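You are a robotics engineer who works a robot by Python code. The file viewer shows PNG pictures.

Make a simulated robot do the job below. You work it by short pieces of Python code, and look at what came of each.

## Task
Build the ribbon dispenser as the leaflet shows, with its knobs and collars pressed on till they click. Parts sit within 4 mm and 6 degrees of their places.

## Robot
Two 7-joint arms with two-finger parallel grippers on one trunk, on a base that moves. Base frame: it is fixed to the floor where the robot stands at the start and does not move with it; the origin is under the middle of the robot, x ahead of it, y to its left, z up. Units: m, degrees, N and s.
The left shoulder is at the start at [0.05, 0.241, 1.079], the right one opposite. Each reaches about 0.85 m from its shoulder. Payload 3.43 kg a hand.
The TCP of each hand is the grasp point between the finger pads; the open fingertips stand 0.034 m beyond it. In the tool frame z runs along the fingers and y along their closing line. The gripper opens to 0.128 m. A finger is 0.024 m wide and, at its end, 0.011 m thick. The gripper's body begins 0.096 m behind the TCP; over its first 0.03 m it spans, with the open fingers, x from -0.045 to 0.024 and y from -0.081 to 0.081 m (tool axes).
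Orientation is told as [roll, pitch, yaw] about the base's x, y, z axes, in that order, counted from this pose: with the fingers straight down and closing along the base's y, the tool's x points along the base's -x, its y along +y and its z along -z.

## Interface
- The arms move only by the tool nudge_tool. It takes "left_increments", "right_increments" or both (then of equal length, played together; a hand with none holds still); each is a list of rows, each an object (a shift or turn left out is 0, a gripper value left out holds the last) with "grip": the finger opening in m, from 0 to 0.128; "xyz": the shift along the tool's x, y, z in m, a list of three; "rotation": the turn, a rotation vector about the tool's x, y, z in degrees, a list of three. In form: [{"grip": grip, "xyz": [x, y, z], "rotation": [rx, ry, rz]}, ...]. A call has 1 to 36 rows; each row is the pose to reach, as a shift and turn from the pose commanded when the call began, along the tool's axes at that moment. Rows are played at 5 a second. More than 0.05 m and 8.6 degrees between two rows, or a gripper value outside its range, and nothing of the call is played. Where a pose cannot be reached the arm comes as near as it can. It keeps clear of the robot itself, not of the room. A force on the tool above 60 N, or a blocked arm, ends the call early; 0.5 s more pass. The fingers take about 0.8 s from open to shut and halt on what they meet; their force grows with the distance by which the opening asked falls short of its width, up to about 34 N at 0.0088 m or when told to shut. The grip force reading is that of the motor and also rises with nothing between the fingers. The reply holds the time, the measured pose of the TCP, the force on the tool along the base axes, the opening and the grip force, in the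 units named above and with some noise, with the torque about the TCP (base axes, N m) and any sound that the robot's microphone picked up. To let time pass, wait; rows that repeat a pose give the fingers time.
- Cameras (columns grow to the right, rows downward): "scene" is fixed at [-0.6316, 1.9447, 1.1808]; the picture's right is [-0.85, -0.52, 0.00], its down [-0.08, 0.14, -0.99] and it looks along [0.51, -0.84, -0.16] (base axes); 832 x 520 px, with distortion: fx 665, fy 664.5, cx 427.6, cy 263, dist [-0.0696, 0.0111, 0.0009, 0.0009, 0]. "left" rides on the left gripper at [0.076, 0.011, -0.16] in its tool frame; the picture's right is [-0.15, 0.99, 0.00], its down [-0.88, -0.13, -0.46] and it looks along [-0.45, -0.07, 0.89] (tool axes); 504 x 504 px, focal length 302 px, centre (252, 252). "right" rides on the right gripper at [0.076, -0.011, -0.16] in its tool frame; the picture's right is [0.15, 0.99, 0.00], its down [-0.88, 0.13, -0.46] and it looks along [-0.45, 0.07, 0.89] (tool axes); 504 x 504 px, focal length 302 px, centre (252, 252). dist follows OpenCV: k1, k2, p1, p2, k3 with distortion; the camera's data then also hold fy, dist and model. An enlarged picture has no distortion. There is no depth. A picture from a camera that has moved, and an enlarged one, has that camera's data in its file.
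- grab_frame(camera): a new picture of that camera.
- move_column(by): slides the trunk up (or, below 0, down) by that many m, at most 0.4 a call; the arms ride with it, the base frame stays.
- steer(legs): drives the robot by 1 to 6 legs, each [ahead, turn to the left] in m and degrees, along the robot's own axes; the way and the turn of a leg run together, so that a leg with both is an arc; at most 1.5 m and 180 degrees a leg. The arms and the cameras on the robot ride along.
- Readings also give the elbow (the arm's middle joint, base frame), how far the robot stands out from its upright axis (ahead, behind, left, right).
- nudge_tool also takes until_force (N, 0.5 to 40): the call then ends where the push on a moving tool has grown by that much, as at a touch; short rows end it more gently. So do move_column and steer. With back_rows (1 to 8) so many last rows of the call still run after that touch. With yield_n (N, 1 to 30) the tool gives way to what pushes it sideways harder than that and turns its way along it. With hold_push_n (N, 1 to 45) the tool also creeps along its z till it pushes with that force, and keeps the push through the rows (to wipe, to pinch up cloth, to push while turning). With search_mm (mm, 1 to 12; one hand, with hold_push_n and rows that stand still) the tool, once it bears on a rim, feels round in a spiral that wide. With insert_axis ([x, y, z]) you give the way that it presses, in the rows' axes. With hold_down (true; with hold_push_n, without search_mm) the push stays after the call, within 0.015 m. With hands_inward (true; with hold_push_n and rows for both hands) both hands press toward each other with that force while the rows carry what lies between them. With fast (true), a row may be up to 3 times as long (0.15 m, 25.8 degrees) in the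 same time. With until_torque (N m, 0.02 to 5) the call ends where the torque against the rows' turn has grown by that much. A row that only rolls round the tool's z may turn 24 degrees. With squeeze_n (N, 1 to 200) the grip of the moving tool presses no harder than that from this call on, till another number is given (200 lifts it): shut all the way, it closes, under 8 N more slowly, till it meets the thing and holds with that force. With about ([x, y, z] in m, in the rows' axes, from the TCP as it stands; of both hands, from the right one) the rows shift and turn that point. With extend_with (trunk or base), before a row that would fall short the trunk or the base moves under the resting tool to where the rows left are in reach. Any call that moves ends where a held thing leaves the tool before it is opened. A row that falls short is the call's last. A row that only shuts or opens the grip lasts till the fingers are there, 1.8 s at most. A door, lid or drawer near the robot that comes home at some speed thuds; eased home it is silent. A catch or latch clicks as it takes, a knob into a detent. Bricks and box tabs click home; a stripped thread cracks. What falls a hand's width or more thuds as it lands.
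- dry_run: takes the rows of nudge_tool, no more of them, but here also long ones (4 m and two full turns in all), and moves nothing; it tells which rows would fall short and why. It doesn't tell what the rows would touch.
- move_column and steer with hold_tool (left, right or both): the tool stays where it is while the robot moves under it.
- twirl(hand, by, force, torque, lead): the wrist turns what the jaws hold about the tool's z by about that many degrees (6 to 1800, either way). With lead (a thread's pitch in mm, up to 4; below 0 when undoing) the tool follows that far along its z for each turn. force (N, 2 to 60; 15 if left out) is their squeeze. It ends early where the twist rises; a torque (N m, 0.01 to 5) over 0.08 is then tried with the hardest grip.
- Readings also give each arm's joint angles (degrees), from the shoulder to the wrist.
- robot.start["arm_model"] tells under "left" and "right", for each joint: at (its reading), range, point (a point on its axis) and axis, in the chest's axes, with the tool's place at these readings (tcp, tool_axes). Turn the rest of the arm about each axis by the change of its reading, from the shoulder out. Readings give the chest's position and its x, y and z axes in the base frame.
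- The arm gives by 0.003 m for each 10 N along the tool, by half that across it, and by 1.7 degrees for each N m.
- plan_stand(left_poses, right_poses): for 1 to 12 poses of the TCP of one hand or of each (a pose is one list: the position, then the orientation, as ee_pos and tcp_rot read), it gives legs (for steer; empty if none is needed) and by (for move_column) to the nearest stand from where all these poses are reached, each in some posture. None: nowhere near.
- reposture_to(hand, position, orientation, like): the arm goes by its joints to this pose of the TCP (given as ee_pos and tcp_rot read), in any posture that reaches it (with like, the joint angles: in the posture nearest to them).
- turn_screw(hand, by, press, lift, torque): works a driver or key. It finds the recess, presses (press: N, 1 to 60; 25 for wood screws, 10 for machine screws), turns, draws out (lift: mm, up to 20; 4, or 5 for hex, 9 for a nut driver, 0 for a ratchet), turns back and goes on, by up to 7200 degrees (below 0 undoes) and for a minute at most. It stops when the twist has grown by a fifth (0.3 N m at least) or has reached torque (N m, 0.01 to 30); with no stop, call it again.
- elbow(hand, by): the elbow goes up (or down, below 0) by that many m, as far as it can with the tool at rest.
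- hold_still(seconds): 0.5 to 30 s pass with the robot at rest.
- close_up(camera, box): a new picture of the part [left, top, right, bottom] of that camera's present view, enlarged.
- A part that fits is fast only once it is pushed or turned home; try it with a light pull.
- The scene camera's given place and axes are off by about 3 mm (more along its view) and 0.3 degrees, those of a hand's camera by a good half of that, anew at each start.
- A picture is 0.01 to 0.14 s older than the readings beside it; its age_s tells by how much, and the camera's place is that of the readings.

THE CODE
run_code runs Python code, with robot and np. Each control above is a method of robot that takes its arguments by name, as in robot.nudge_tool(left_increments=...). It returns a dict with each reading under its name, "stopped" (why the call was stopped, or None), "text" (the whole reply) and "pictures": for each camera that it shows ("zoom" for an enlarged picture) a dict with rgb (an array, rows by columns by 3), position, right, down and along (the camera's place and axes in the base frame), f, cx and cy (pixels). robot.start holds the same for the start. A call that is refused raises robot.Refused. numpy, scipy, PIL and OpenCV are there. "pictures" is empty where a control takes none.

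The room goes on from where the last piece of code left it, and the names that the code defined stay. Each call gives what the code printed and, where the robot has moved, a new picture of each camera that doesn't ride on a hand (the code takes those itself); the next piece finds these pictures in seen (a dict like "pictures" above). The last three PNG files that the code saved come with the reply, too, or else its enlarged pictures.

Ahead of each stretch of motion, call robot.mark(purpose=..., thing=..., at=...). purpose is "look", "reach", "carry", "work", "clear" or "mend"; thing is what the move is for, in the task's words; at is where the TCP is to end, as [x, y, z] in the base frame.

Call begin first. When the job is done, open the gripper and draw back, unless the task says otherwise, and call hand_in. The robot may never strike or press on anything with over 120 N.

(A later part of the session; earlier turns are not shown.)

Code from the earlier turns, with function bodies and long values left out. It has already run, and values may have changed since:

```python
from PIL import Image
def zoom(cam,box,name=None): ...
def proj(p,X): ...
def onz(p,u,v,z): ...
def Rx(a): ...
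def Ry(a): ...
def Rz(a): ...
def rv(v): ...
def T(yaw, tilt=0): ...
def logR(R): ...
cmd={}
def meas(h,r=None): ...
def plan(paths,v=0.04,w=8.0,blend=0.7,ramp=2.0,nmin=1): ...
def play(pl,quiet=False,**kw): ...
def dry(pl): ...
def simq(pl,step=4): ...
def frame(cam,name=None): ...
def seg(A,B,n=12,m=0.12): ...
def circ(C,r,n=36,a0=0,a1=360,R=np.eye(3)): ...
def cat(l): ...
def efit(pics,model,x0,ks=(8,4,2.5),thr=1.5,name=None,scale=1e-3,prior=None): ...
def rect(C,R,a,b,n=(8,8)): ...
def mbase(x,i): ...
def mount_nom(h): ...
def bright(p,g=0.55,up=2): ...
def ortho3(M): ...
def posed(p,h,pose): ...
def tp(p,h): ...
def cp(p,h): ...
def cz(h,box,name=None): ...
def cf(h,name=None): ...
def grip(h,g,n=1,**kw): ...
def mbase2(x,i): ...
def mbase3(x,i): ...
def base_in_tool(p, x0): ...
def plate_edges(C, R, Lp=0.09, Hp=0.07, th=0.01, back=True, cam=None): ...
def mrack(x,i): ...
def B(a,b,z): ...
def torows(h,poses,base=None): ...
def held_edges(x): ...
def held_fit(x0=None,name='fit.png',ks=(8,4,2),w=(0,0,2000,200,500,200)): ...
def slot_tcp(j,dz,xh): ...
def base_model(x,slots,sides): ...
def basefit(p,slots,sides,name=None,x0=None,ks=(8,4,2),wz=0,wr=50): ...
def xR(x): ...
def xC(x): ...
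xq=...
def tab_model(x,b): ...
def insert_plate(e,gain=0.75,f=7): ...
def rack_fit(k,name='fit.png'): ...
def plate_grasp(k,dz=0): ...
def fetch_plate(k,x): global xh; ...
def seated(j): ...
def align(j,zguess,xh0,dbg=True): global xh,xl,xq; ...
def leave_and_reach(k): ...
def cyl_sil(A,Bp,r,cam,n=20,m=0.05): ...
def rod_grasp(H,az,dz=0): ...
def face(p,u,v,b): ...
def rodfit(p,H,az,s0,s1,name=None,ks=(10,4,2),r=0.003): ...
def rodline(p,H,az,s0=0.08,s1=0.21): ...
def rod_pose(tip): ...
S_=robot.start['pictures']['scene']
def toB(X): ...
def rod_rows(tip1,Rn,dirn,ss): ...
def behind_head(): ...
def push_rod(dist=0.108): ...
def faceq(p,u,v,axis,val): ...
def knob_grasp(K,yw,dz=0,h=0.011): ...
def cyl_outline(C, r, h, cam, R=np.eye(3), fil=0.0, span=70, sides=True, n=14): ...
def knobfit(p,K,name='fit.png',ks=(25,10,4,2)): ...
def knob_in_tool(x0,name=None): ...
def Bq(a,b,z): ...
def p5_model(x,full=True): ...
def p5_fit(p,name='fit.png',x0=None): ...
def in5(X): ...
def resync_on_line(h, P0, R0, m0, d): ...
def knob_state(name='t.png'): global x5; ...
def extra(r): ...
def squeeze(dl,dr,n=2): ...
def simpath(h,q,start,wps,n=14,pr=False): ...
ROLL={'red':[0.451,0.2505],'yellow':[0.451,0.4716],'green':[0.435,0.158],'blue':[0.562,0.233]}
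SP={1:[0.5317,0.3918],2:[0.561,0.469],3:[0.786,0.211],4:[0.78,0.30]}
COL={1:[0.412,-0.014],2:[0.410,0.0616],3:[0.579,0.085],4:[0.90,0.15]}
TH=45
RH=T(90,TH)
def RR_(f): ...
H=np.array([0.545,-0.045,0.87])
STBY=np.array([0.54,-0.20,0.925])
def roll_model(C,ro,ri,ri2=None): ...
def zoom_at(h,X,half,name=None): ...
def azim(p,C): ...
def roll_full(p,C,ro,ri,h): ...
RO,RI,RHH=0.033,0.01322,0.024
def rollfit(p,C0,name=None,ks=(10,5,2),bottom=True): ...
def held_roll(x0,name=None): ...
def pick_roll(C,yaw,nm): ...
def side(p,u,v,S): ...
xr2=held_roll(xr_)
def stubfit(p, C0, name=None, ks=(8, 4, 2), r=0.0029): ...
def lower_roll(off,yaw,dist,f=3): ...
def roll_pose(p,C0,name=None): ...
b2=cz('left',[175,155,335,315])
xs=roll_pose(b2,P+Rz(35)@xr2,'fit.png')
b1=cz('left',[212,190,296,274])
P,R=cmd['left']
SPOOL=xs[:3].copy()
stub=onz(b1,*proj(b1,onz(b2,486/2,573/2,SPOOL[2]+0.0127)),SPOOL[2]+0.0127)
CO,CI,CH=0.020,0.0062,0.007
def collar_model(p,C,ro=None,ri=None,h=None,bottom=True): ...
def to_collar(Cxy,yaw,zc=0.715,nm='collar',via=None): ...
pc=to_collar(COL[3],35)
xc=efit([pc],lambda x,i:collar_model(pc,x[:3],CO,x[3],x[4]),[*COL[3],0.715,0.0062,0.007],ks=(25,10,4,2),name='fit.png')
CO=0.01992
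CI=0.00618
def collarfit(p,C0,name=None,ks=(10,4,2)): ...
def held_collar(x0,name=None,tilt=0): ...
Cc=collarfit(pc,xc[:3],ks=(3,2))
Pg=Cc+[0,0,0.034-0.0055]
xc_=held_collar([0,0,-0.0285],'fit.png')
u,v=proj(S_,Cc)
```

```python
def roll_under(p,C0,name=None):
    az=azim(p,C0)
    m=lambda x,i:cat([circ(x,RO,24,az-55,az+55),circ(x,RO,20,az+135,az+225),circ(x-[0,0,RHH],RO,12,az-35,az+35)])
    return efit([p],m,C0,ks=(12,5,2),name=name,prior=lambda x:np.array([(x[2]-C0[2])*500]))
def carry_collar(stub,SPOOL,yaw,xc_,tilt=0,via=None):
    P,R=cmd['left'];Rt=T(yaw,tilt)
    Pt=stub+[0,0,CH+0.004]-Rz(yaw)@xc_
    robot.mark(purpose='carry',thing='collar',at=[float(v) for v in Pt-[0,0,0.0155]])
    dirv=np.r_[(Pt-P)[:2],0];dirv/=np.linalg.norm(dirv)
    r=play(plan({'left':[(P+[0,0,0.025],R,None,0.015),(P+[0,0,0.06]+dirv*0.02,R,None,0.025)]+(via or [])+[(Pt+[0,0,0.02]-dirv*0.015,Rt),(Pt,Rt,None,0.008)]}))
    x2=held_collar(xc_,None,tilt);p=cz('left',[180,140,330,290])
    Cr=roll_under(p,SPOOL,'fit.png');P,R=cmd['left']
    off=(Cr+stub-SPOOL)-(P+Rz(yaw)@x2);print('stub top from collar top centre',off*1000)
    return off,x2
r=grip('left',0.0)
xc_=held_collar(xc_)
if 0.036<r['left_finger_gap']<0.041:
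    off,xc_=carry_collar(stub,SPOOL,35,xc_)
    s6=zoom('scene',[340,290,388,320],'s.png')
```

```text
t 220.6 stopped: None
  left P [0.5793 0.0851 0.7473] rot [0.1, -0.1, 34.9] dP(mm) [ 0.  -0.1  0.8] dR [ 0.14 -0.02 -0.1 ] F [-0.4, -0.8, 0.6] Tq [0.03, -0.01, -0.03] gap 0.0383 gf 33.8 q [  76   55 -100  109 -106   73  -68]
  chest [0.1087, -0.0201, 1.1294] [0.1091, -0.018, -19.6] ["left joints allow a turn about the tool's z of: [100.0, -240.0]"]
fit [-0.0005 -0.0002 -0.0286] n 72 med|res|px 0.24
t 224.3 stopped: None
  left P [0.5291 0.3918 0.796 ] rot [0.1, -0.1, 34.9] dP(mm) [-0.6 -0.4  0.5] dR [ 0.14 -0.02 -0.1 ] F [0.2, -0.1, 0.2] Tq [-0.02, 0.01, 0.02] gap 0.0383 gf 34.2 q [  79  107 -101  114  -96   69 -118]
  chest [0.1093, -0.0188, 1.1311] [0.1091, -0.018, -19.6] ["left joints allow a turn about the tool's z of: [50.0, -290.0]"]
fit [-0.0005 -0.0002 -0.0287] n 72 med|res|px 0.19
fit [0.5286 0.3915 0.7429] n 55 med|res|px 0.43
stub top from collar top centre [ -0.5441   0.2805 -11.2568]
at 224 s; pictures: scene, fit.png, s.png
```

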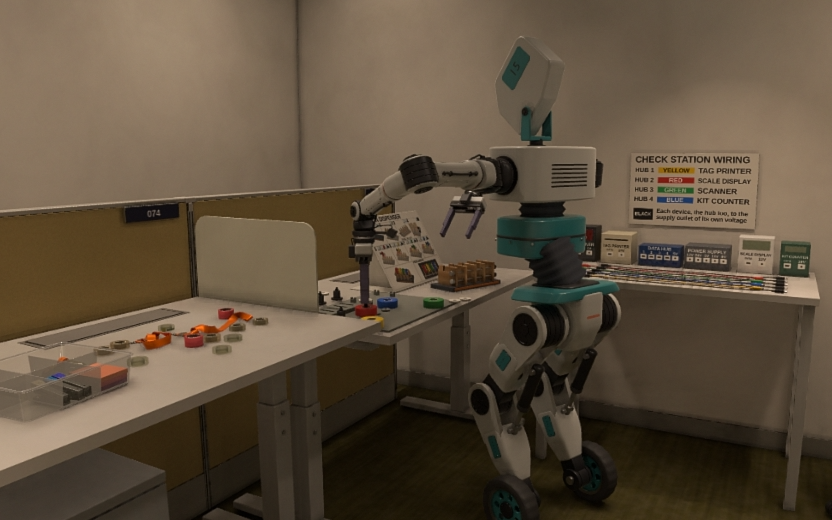

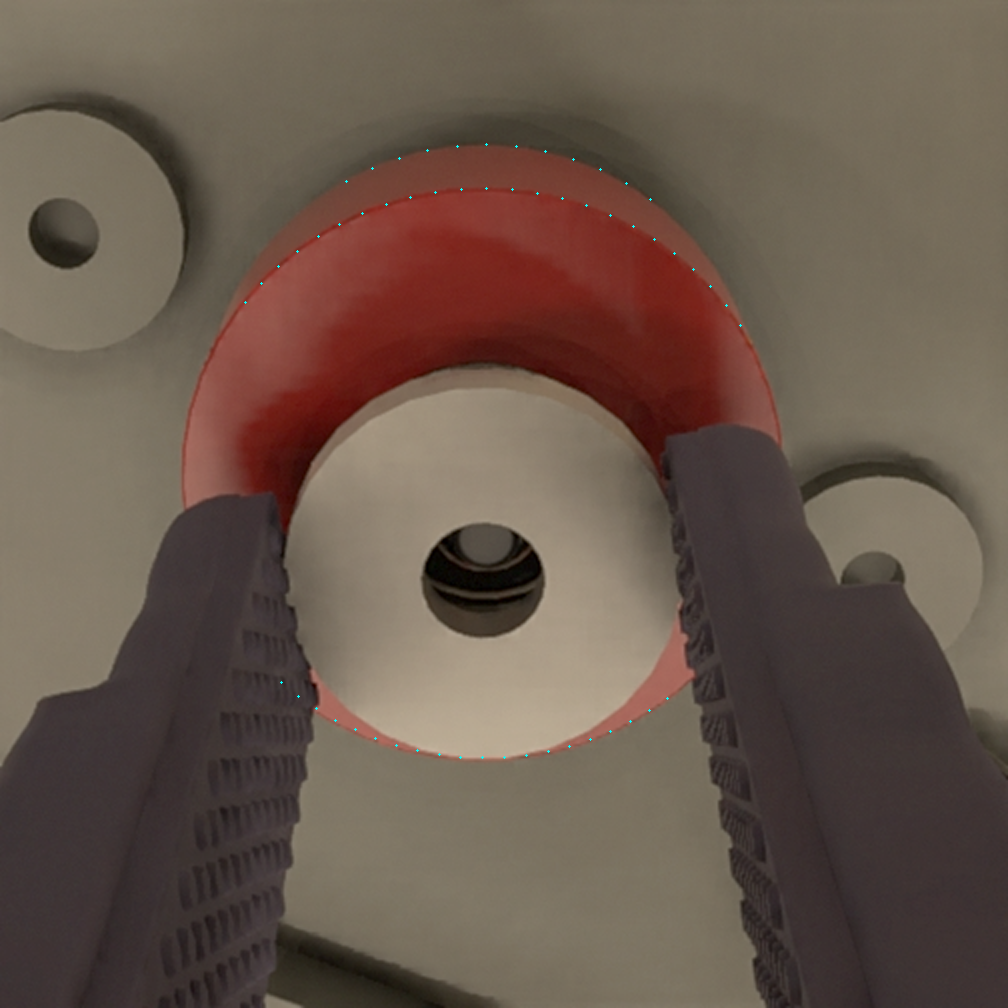

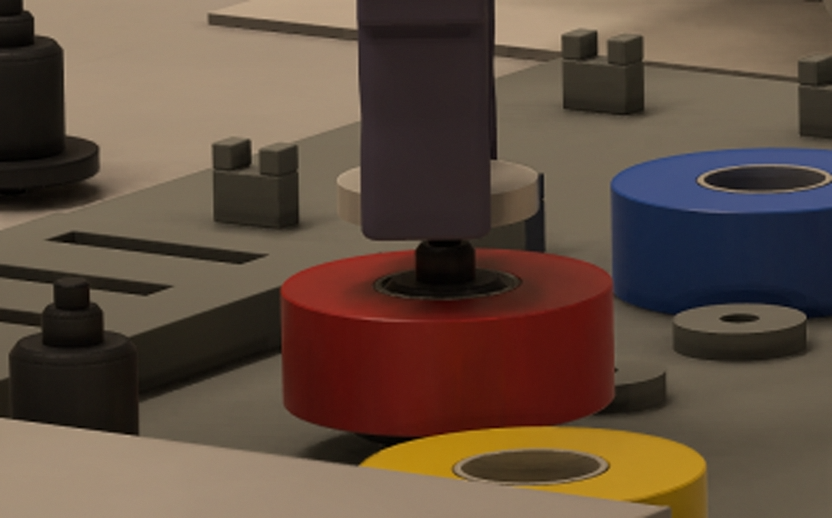

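```python
RO,RI=0.0326,0.01306
def press_collar(d,dist,f=9):
    P,R=cmd['left'];m0=meas('left')[0]
    robot.mark(purpose='work',thing='collar',at=[float(v) for v in P+d-[0,0,dist]])
    zs=[0.0005,0.002]+list(np.linspace(0.004,dist,5))+[dist+0.0012,dist+0.0024]
    r=play({'left':[(P+d-[0,0,z],R,None) for z in zs]},until_force=f)
    if r['stopped']: cmd['left']=(P+d-[0,0,m0[2]-meas('left')[0][2]],R)
    print('sank',(m0-meas('left')[0])[2]*1000,extra(r));return r
r=press_collar(Rz(35)@[-0.001,0.0005,0],0.013)
xc2=held_collar(xc_,'fit.png')
s6=zoom('scene',[340,290,388,320],'s.png')
```

```text
t 226.4 stopped: None
  left P [0.528  0.393  0.7835] rot [0.1, -0.1, 34.9] dP(mm) [-0.6  1.   3.4] dR [ 0.14 -0.02 -0.1 ] F [-0.7, 0.0, 4.5] Tq [0.02, 0.05, -0.03] gap 0.0383 gf 33.9 q [  78  106 -102  113  -97   66 -118]
  chest [0.109, -0.0191, 1.1312] [0.1091, -0.018, -19.6] ["left joints allow a turn about the tool's z of: [50.0, -290.0]", 'heard: snap']
sank 12.500000000000068 ['heard: snap']
fit [-0.0005 -0.0002 -0.0287] n 71 med|res|px 0.11
at 226 s; pictures: scene, fit.png, s.png
```

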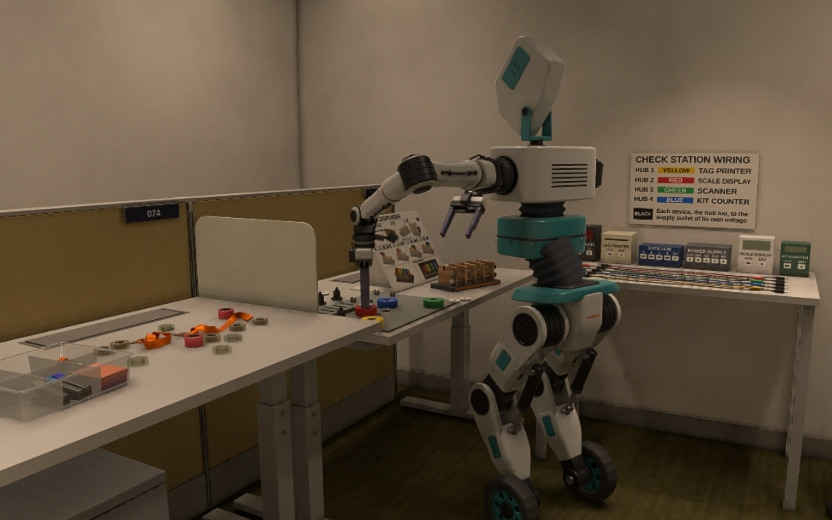

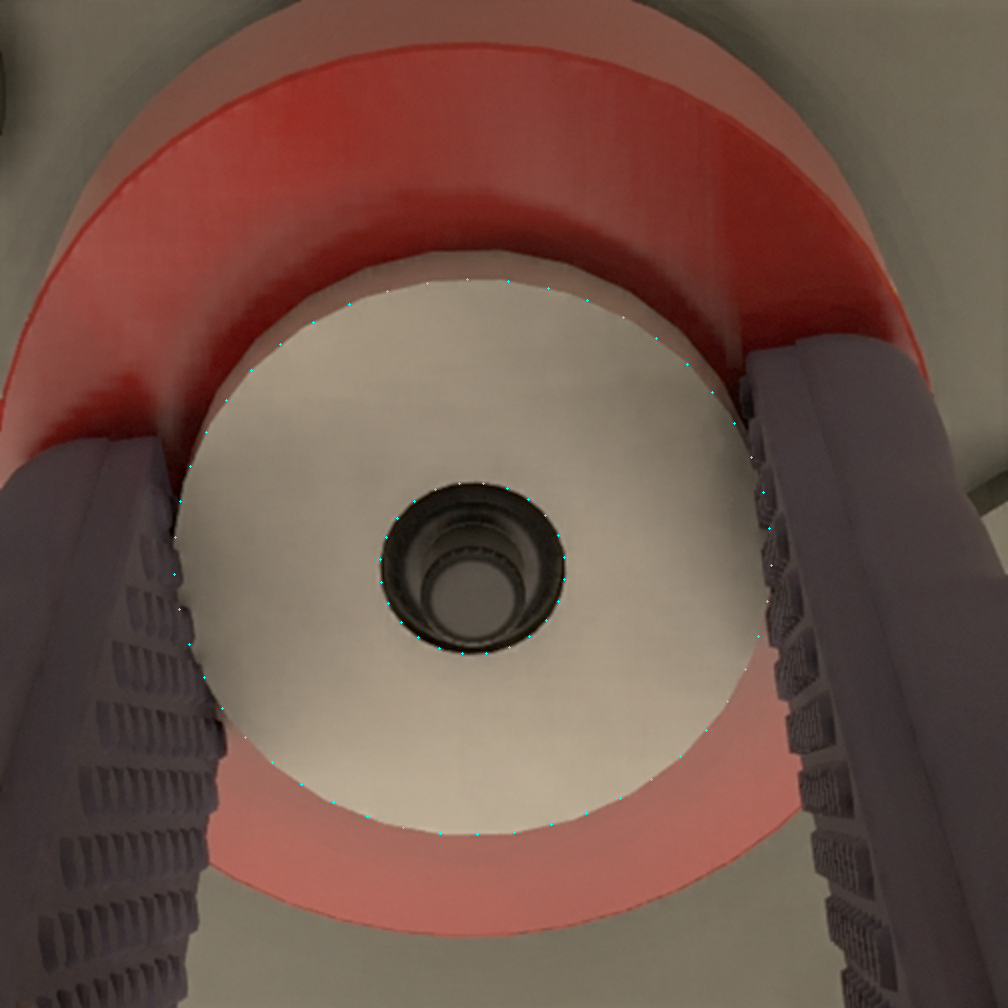

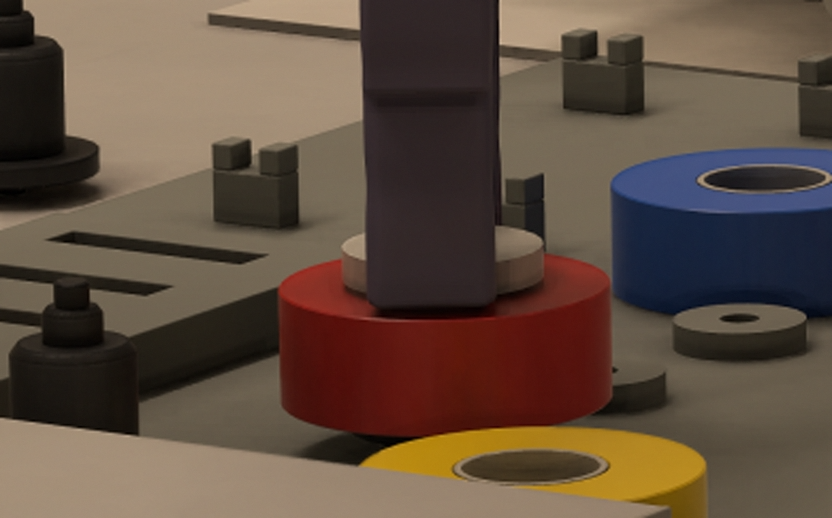

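```python
def pull_test(yaw,xc_):
    P,R=cmd['left']
    robot.mark(purpose='work',thing='collar (light pull, lifting the spool)',at=[float(v) for v in P+[0,0,0.02]])
    r=play(plan({'left':[(P+[0,0,0.02],R)]},v=0.008),quiet=True)
    P,R=cmd['left'];p=cz('left',[180,140,330,290]);C0=P+Rz(yaw)@xc_-[0,0,0.0082]
    az=azim(p,C0)
    Cr=efit([p],lambda x,i:cat([circ(x,RO,24,az-55,az+55),circ(x,RO,16,az+145,az+215)]),C0,ks=(12,5,2),name='fit.png')
    print('roll top below collar top',(C0-Cr)*1000+[0,0,8.2],'F',r['left_force'],'gap',r['left_finger_gap'],extra(r))
    return abs((C0-Cr)[2])<0.004
ok=pull_test(35,xc_)
s6=zoom('scene',[340,290,388,320],'s.png')
```

```text
fit [0.5277 0.3908 0.7648] n 40 med|res|px 0.17
roll top below collar top [0.6467 0.7728 6.654 ] F [0.7, 0.0, -1.0] gap 0.0383 []
at 228 s; pictures: scene, fit.png, s.png
```

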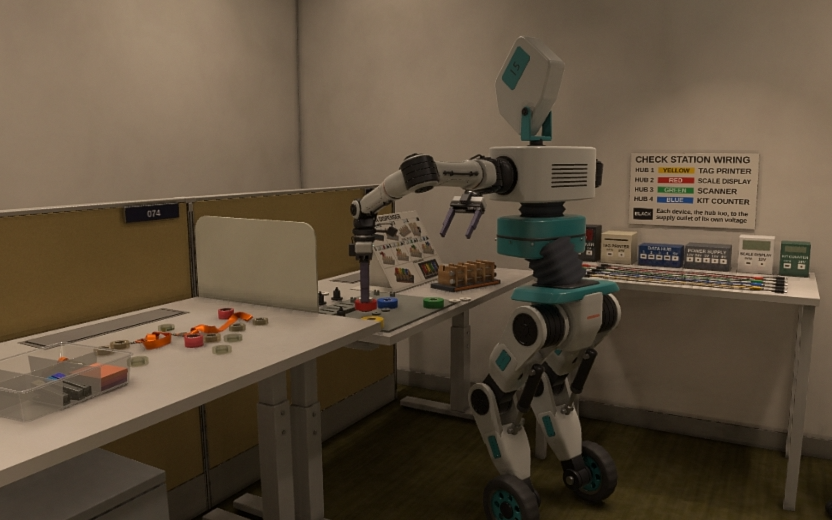

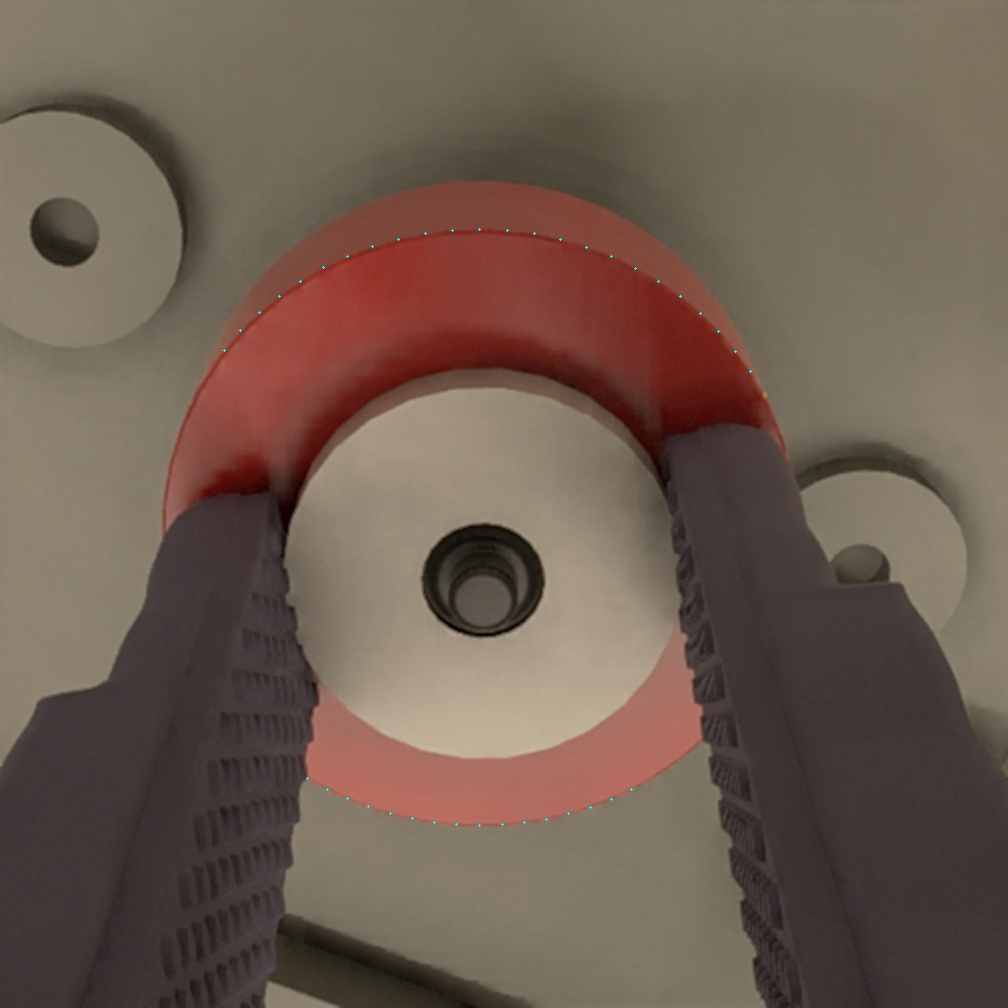

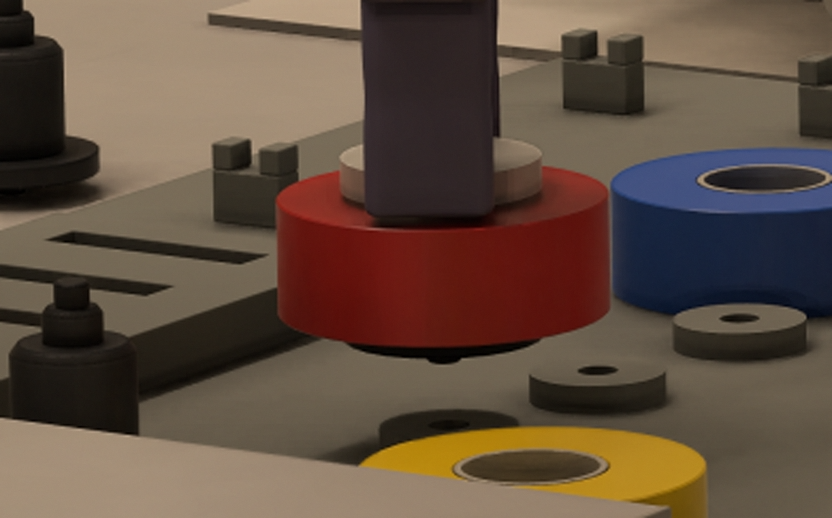

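```python
def to_handover(xc_,tilt=0,via=None,Rfrom=None):
    P,R=cmd['left'];RL=Rx(-(90-TH))@T(0,tilt)
    PL=H-Rx(-(90-TH))@(xc_-[0,0,0.0202])
    PR=H-(0.024+0.055)*RH[:,2]
    robot.mark(purpose='carry',thing='spool (to the right hand)',at=[float(v) for v in PL])
    dirv=np.r_[(PL-P)[:2],0];dirv/=np.linalg.norm(dirv)
    pl=plan({'left':[(P+[0,0,0.04]+dirv*0.012,R,None,0.025)]+(via or [])+[(PL+[0,0.06,0.005],Rx(-38)@T(0,tilt)),(PL,RL,None,0.02)],'right':[(PR,RH,0.09)]},v=0.035,ramp=2.5)
    r=dry(pl)
    if 'every row is in reach' in r['text']: r=play(pl)
    return r
r=to_handover(xc_)
R8=cf('right','r.png');h1=zoom_at('right',H,70);Image.fromarray(bright(h1,0.7)).save('t.png')
u,v=proj(S_,H);s6=zoom('scene',[int(u-48),int(v-35),int(u+48),int(v+25)],'s.png')
```

```text
17 rows; every row is in reach
t 231.4 stopped: None
  left P [ 0.5449 -0.0096  0.9041] rot [-44.8, 0.4, -0.2] dP(mm) [-0.6  0.7 -0.3] dR [ 0.2  0.4 -0.2] F [-0.3, -0.7, -1.1] Tq [0.03, 0.01, 0.01] gap 0.0383 gf 33.7 q [  84   74  -95  125  -77   40 -120]
  right P [ 0.547  -0.1018  0.9263] rot [0.0, -45.0, 89.6] dP(mm) [ 2.  -0.9  0.4] dR [-0.  -0.  -0.4] F [-0.1, 0.2, -1.3] Tq [-0.03, 0.02, 0.0] gap 0.0901 gf 0.1 q [  96   22 -105   86  -42   51  114]
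  chest [0.1081, -0.0186, 1.1318] [0.1091, -0.018, -19.6] ["left joints allow a turn about the tool's z of: [50.0, -290.0]", "right joints allow a turn about the tool's z of: [100.0, -300.0]"]
at 231 s; pictures: scene, r.png, t.png, s.png
```

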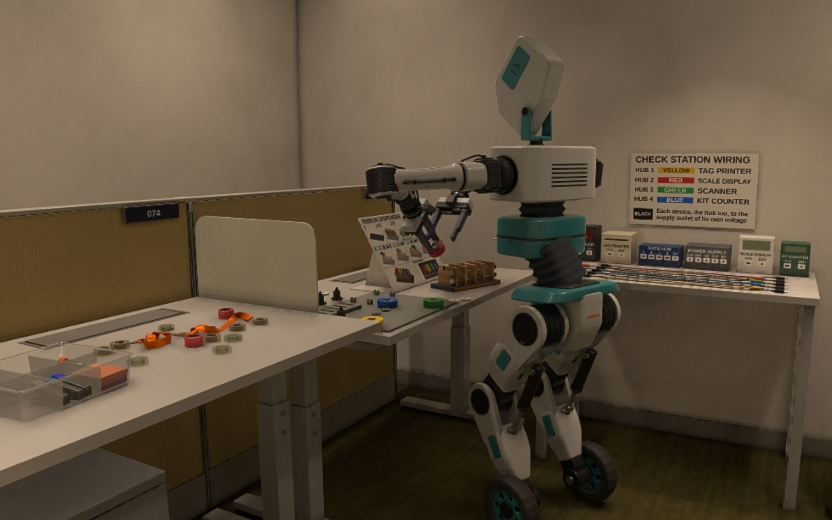

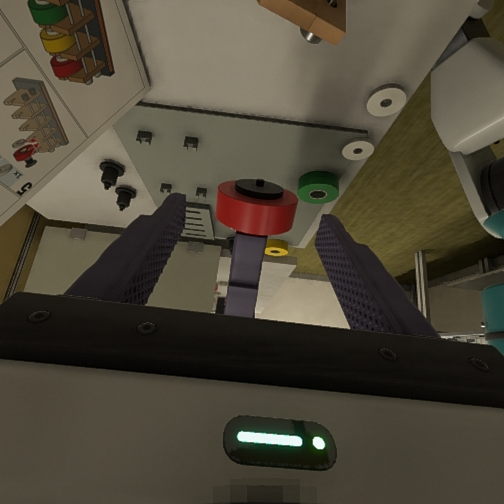

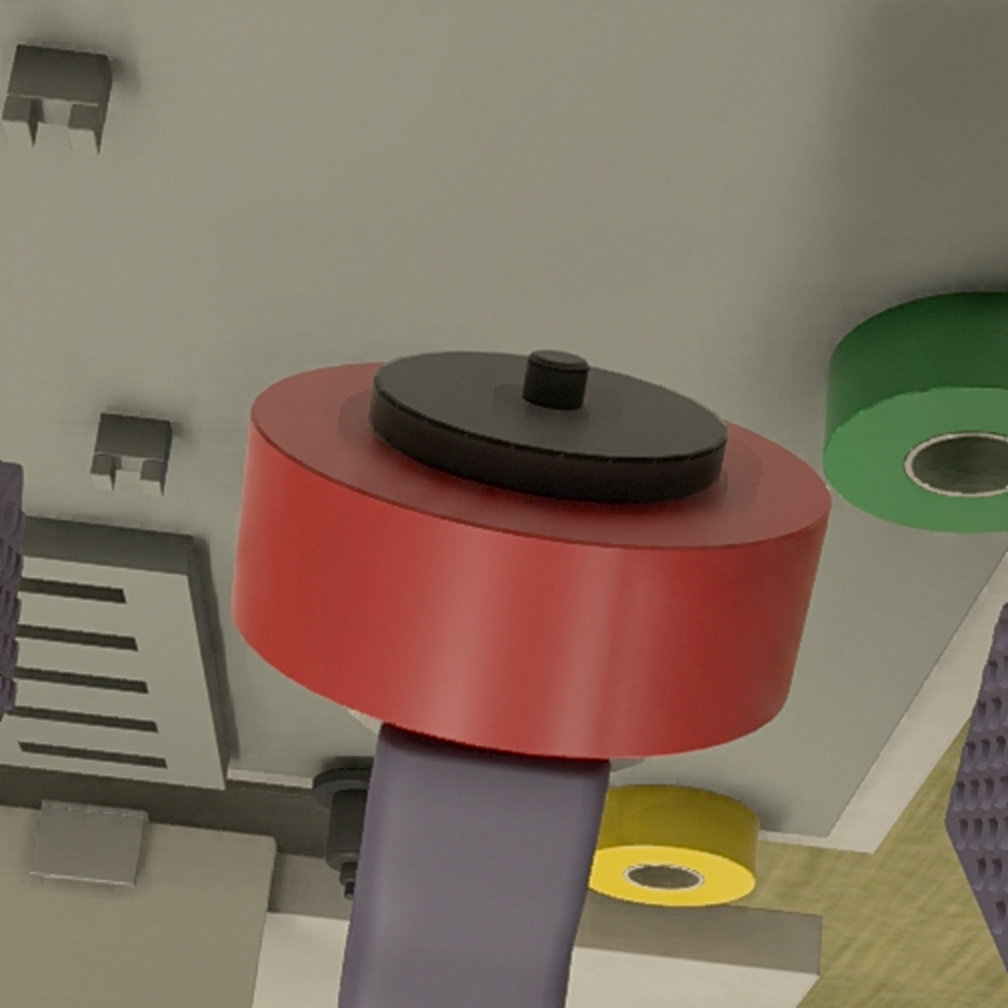

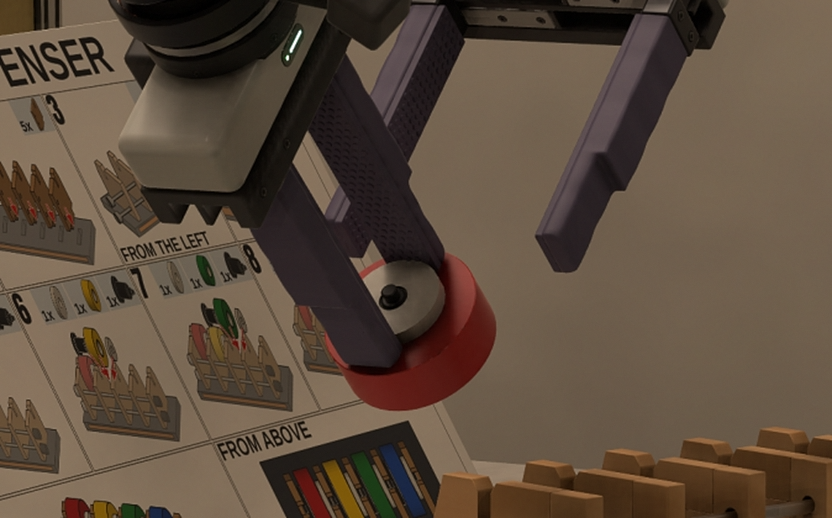

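```python
AX=np.array([[0,0,1.],[0,1,0],[-1,0,0]])  # model z -> tool x, model x -> -tool z (toward the hand)
def spoolR(x): return rv([0,x[3]*1000,x[4]*1000])@AX
def roll_side(x,cam,sides=True,span=75):
    R=spoolR(x);C=np.array(x[:3]);ax=R[:,2]
    E=[circ(C+ax*0.012,0.0328,24,-span,span,R),circ(C-ax*0.012,0.0328,12,-span,-25,R),circ(C-ax*0.012,0.0328,12,25,span,R)]
    if sides:E+=[cyl_sil(C-ax*0.012,C+ax*0.012,0.033,cam,8,0.12),circ(C+ax*0.012,0.0328,6,100,125,R),circ(C+ax*0.012,0.0328,6,235,260,R)]
    return cat(E)
def flange_model(x):
    R=spoolR(x);C=np.array(x[:3]);ax=R[:,2]
    return cat([circ(C,0.0198,36,100,260,R),circ(C-ax*0.004,0.020,20,-60,60,R),circ(C,0.0198,20,-60,60,R)])
def spool_in_right(x0,name='fit.png',sides=True,ks=(20,10,4,2)):
    pf=tp(dict(f=301.6,cx=252.,cy=252.),'right');u,v=proj(pf,x0[:3])
    p=tp(zoom('right',[int(u-72),int(v-72),int(u+72),int(v+72)]),'right')
    x=efit([p],lambda x,i:roll_side(x,p['position'],sides),x0,ks=ks,name=name)
    return x,p
xs_,p=spool_in_right([0,0,0.079,0,0])
```

```text
fit [-0.0051  0.0036  0.0826  0.0002  0.0002] n 75 med|res|px 0.52
at 231 s; pictures: fit.png
```

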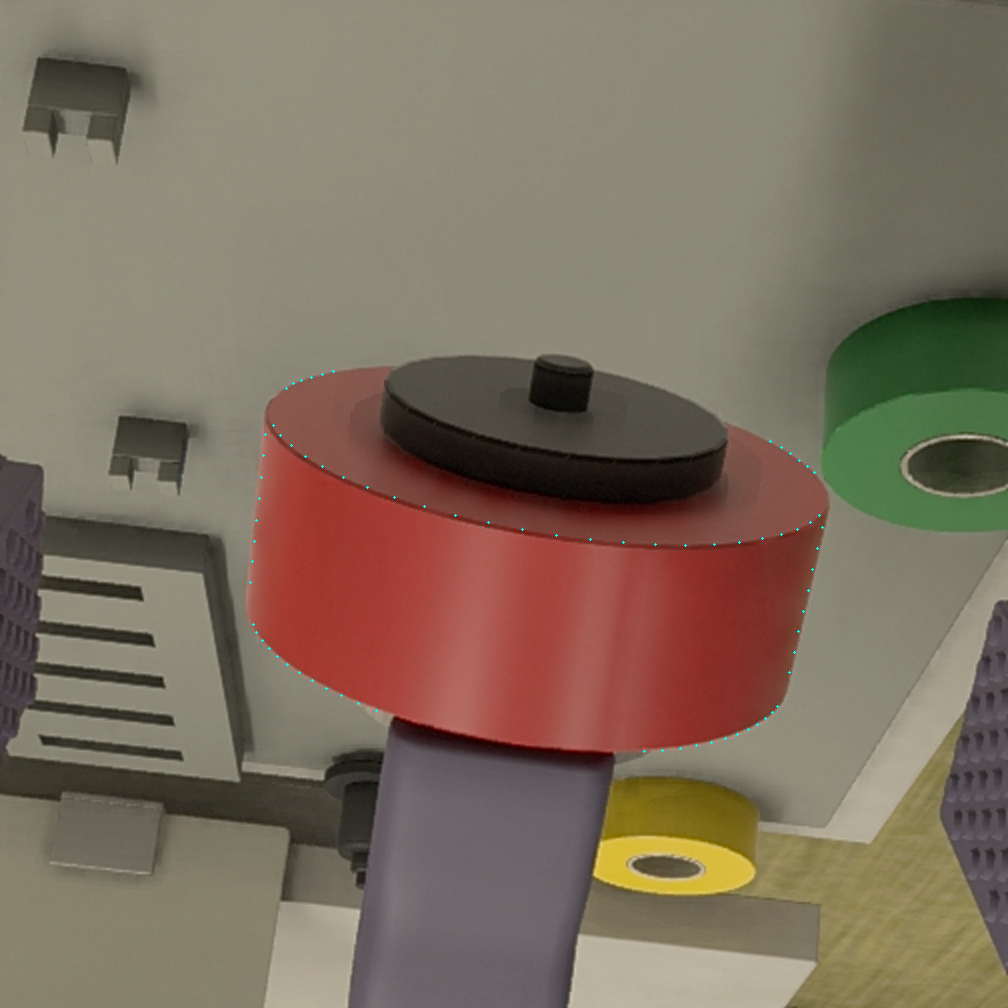

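```python
def take_pos(xs_):
    P,R=cmd['right'];d=np.array(xs_[:3])-[0,0,0.025]
    robot.mark(purpose='reach',thing='spool',at=[float(v) for v in P+R@d])
    r=play(plan({'right':[(P+R@[d[0],d[1],0.018],R),(P+R@d,R)]},v=0.013))
    return spool_in_right([0,0,0.025,xs_[3],xs_[4]],ks=(10,4,2))
xs_,p=take_pos(xs_)
print(r['left_force'])
u,v=proj(S_,H);s6=zoom('scene',[int(u-32),int(v-22),int(u+32),int(v+18)],'s.png')
```

```text
t 233.1 stopped: None
  right P [ 0.5442 -0.0577  0.8882] rot [0.0, -45.0, 89.7] dP(mm) [ 2.8 -1.2 -0.5] dR [-0.  -0.  -0.3] F [0.2, -0.2, -0.1] Tq [-0.04, 0.03, 0.01] gap 0.0901 gf 0.1 q [  92   16 -107   85  -45   45  116]
  chest [0.1082, -0.0185, 1.1318] [0.1091, -0.018, -19.6] ["right joints allow a turn about the tool's z of: [100.0, -300.0]"]
fit [ 0.0004  0.0002  0.0235 -0.      0.0003] n 69 med|res|px 0.44
[-0.3, -0.7, -1.1]
at 233 s; pictures: scene, fit.png, s.png
```

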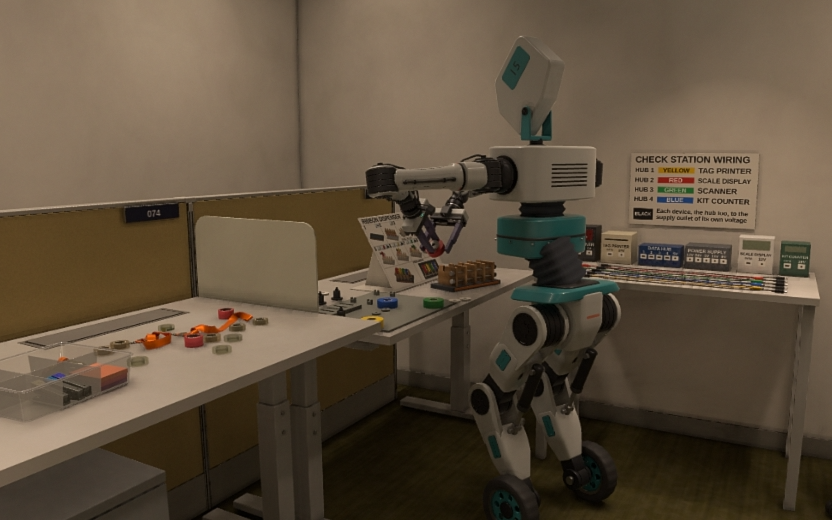

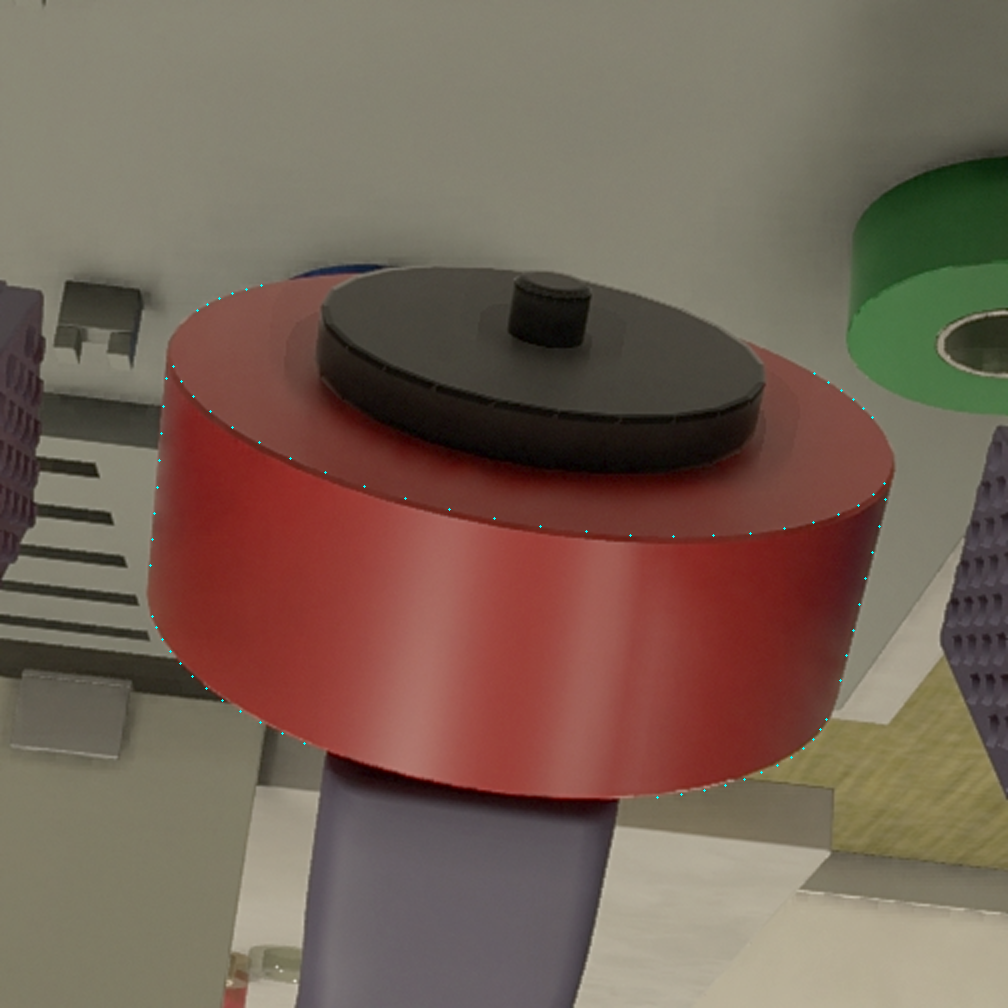

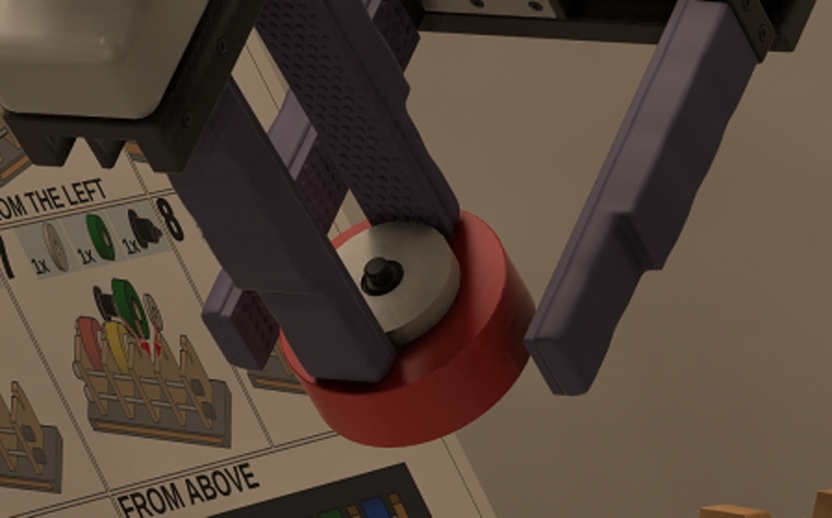

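```python
def swap():
    r=grip('right',0.0);print('left F',r['left_force'])
    if not 0.062<r['right_finger_gap']<0.068: return False
    robot.mark(purpose='clear',thing='collar',at=[float(v) for v in cmd['left'][0]-0.04*cmd['left'][1][:,2]])
    r=grip('left',0.056,quiet=True);print('right F',r['right_force'],extra(r));return True
ok=swap()
xs_,p=spool_in_right(xs_,sides=False,ks=(8,4,2),name=None)
xf=efit([p],lambda x,i:flange_model(x),[xs_[0]+0.017,xs_[1],xs_[2],0,0],ks=(8,4,2),name='fit.png',thr=0.8)
```

```text
t 234.3 stopped: None
  right P [ 0.5442 -0.0578  0.8881] rot [0.0, -45.0, 89.6] dP(mm) [ 2.8 -1.3 -0.6] dR [-0.  -0.  -0.4] F [-0.4, 0.7, 0.4] Tq [-0.02, -0.03, 0.02] gap 0.0649 gf 33.7 q [  92   16 -107   85  -45   45  116]
  chest [0.1081, -0.0186, 1.1318] [0.1091, -0.018, -19.6] ["right joints allow a turn about the tool's z of: [100.0, -300.0]"]
left F [-0.3, -0.5, -0.1]
right F [0.1, 0.2, -0.1] []
fit [ 0.005  -0.0004  0.0183  0.0048 -0.    ] n 48 med|res|px 0.37
fit [ 0.019   0.0001  0.0231 -0.0003  0.0002] n 64 med|res|px 0.23
at 235 s; pictures: scene, fit.png
```

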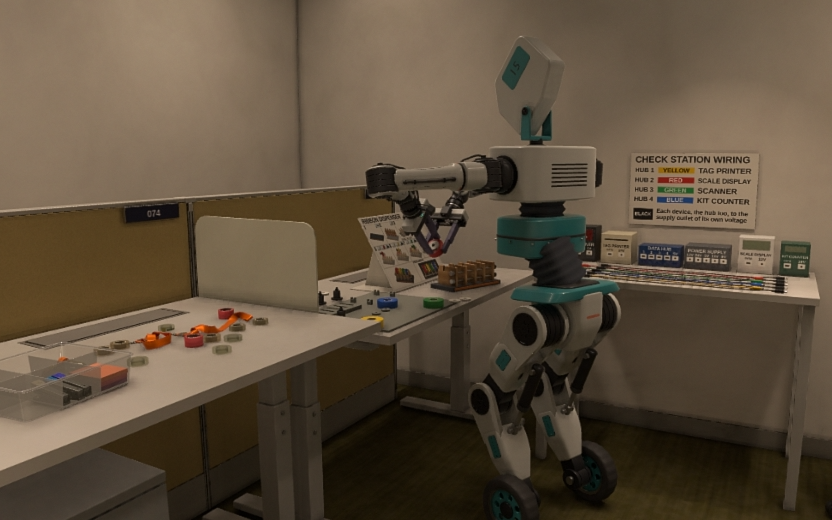

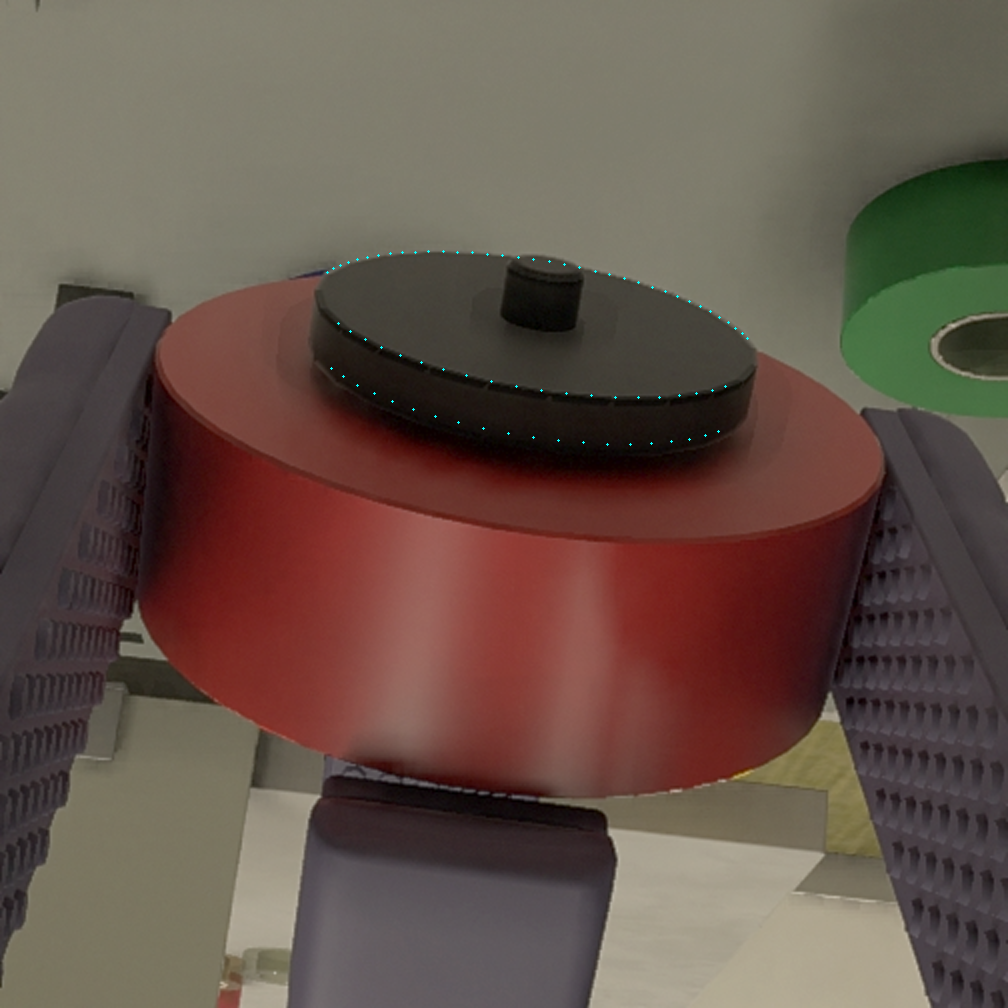

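```python
print(xq,Bq,xR,xC,xf,TH,H,STBY,ROLL,SP,COL)
frame('scene','s.png');frame('right','r.png');frame('left','l.png')
```

```text
[ 0.5231 -0.2359 -0.0174  0.7238  0.     -0.    ] <function Bq at 0x7fed859a2fc0> <function xR at 0x7fed85a40b80> <function xC at 0x7fed85a40d60> [ 0.019   0.0001  0.0231 -0.0003  0.0002] 45 [ 0.545 -0.045  0.87 ] [ 0.54  -0.2    0.925] {'red': [0.451, 0.2505], 'yellow': [0.451, 0.4716], 'green': [0.435, 0.158], 'blue': [0.562, 0.233]} {1: [0.5317, 0.3918], 2: [0.561, 0.469], 3: [0.786, 0.211], 4: [0.78, 0.3]} {1: [0.412, -0.014], 2: [0.41, 0.0616], 3: [0.579, 0.085], 4: [0.9, 0.15]}
at 235 s; pictures: s.png, r.png, l.png
```

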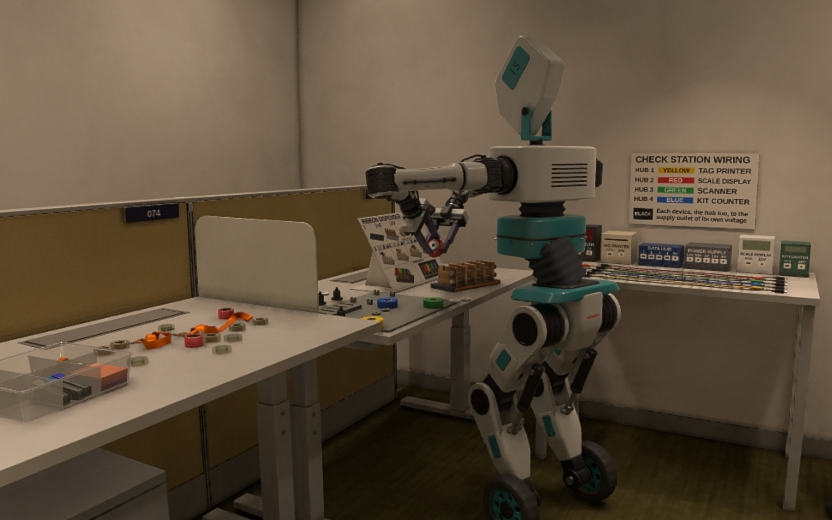

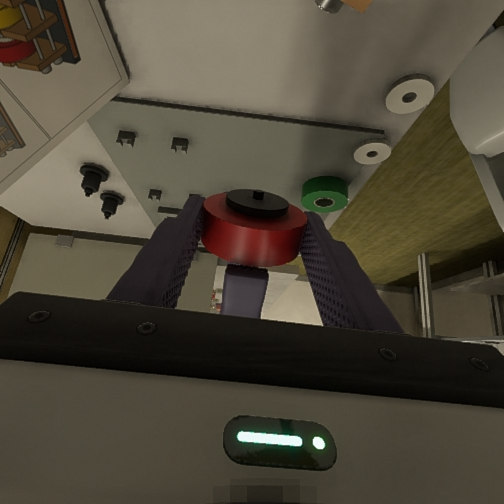

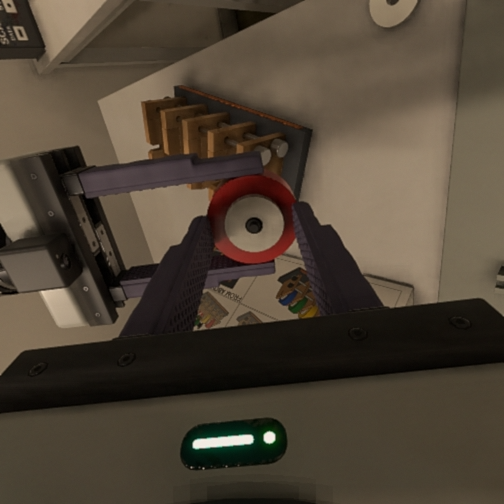

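```python
def place_pose(b,xf_,zax,Bf=None,yaw=None):
    Bf=Bf or Bq;yaw=xq[2]*1000 if yaw is None else yaw
    R=T(yaw-90)
    return Bf(0.0132,b+0.018,zax)-R@np.array(xf_[:3]),R
Pp,Rp=place_pose(0.072,xf,0.108);print(Pp)
PR,RRc=cmd['right'];PL,RLc=cmd['left']
wr=[(PR+[0,-0.02,-0.002],RR_(0.97),None,0.02)]+[(PR+(Pp+[0,0,0.03]-PR)*(1-f)**0.7+[0,-0.012*f,0.004],RR_(f)) for f in (0.8,0.6,0.4,0.2)]+[(Pp+[0,0,0.022],Rp),(Pp,Rp,None,0.008)]
Y=np.array(ROLL['yellow'])
wl=[(PL-0.045*RLc[:,2],RLc,None,0.02),([0.50,0.22,0.90],T(25),0.086),([Y[0],Y[1]-0.02,0.835],T(55)),([Y[0],Y[1],0.79],T(55),None,0.015)]
pl=plan({'right':wr,'left':wl},v=0.035,w=7.5,ramp=2.5)
dry(pl);simq(pl,4)
for i in range(0,8): print(np.round(pl['left'][i][0],4),pl['left'][i][2],np.round(pl['right'][i][0],4),np.round(np.degrees(np.linalg.norm(logR(pl['right'][i][1]@RRc.T))),1))
```

```text
[ 0.5569 -0.1721  0.8549]
28 rows; every row is in reach
right 0 [ 0.5414 -0.0601  0.8884] [  92.   16. -107.   86.  -45.   45.  116.] 0.0 0.0 j2:39
right 4 [ 0.545  -0.0963  0.8902] [  93.   19. -104.   85.  -54.   53.   97.] 0.0 0.0 j2:42
right 8 [ 0.5485 -0.1175  0.891 ] [  93.   18. -101.   84.  -62.   60.   74.] 0.0 0.0 j2:41
right 12 [ 0.551  -0.1344  0.8903] [ 94.  16. -99.  84. -69.  67.  50.] 0.0 0.0 j2:39
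right 16 [ 0.5533 -0.1492  0.8898] [ 94.  14. -98.  82. -75.  73.  25.] 0.0 0.0 j2:37
right 20 [ 0.5554 -0.1626  0.8852] [ 95.  11. -99.  81. -79.  78.  -1.] 0.0 0.0 j2:34
right 24 [ 0.5569 -0.172   0.8691] [  95.    8. -101.   80.  -84.   80.  -21.] 0.0 0.0 j2:31
right 27 [ 0.5569 -0.1721  0.8549] [  93.    8. -102.   80.  -85.   79.  -21.] 0.0 0.0 j2:31
left 0 [ 0.5455 -0.0082  0.9066] [  83.   74.  -95.  125.  -77.   40. -120.] 0.0 0.0 j4:19
left 4 [0.5408 0.0408 0.9315] [  87.   82.  -91.  128.  -74.   50. -119.] 0.0 0.0 j4:16
left 8 [0.5211 0.1278 0.9168] [  90.   89.  -89.  134.  -82.   71. -103.] 0.0 0.0 j4:10
left 12 [0.5009 0.2167 0.8999] [ 89.  93. -88. 136. -89.  88. -93.] 0.0 0.0 j4:8
left 16 [0.4799 0.3152 0.8733] [  84.  111.  -90.  134.  -93.   84. -100.] 0.0 0.0 j4:10
left 20 [0.4588 0.4146 0.8452] [  80.  124.  -95.  125.  -93.   75. -110.] 0.0 0.0 j4:19
left 24 [0.451  0.4633 0.8087] [  77.  125. -102.  116.  -93.   67. -114.] 0.0 0.0 j2:22
left 27 [0.451  0.4716 0.79  ] [  76.  123. -104.  113.  -93.   63. -115.] 0.0 0.0 j2:24
[ 0.5455 -0.0082  0.9066] 0.056 [ 0.5414 -0.0601  0.8884] 1.1
[ 0.5455 -0.0017  0.9129] 0.056 [ 0.5416 -0.07    0.8877] 4.5
[0.5453 0.0095 0.923 ] 0.056 [ 0.5425 -0.0816  0.8879] 11.1
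[0.544  0.0229 0.9301] 0.056 [ 0.5437 -0.0892  0.889 ] 18.5
[0.5408 0.0408 0.9315] 0.086 [ 0.545  -0.0963  0.8902] 25.9
[0.5362 0.0618 0.9288] 0.086 [ 0.5462 -0.1028  0.8911] 33.4
[0.5312 0.0837 0.9249] 0.086 [ 0.5471 -0.1081  0.8913] 40.8
[0.5262 0.1057 0.9209] 0.086 [ 0.5478 -0.1129  0.8911] 48.3
at 235 s; pictures: scene
```

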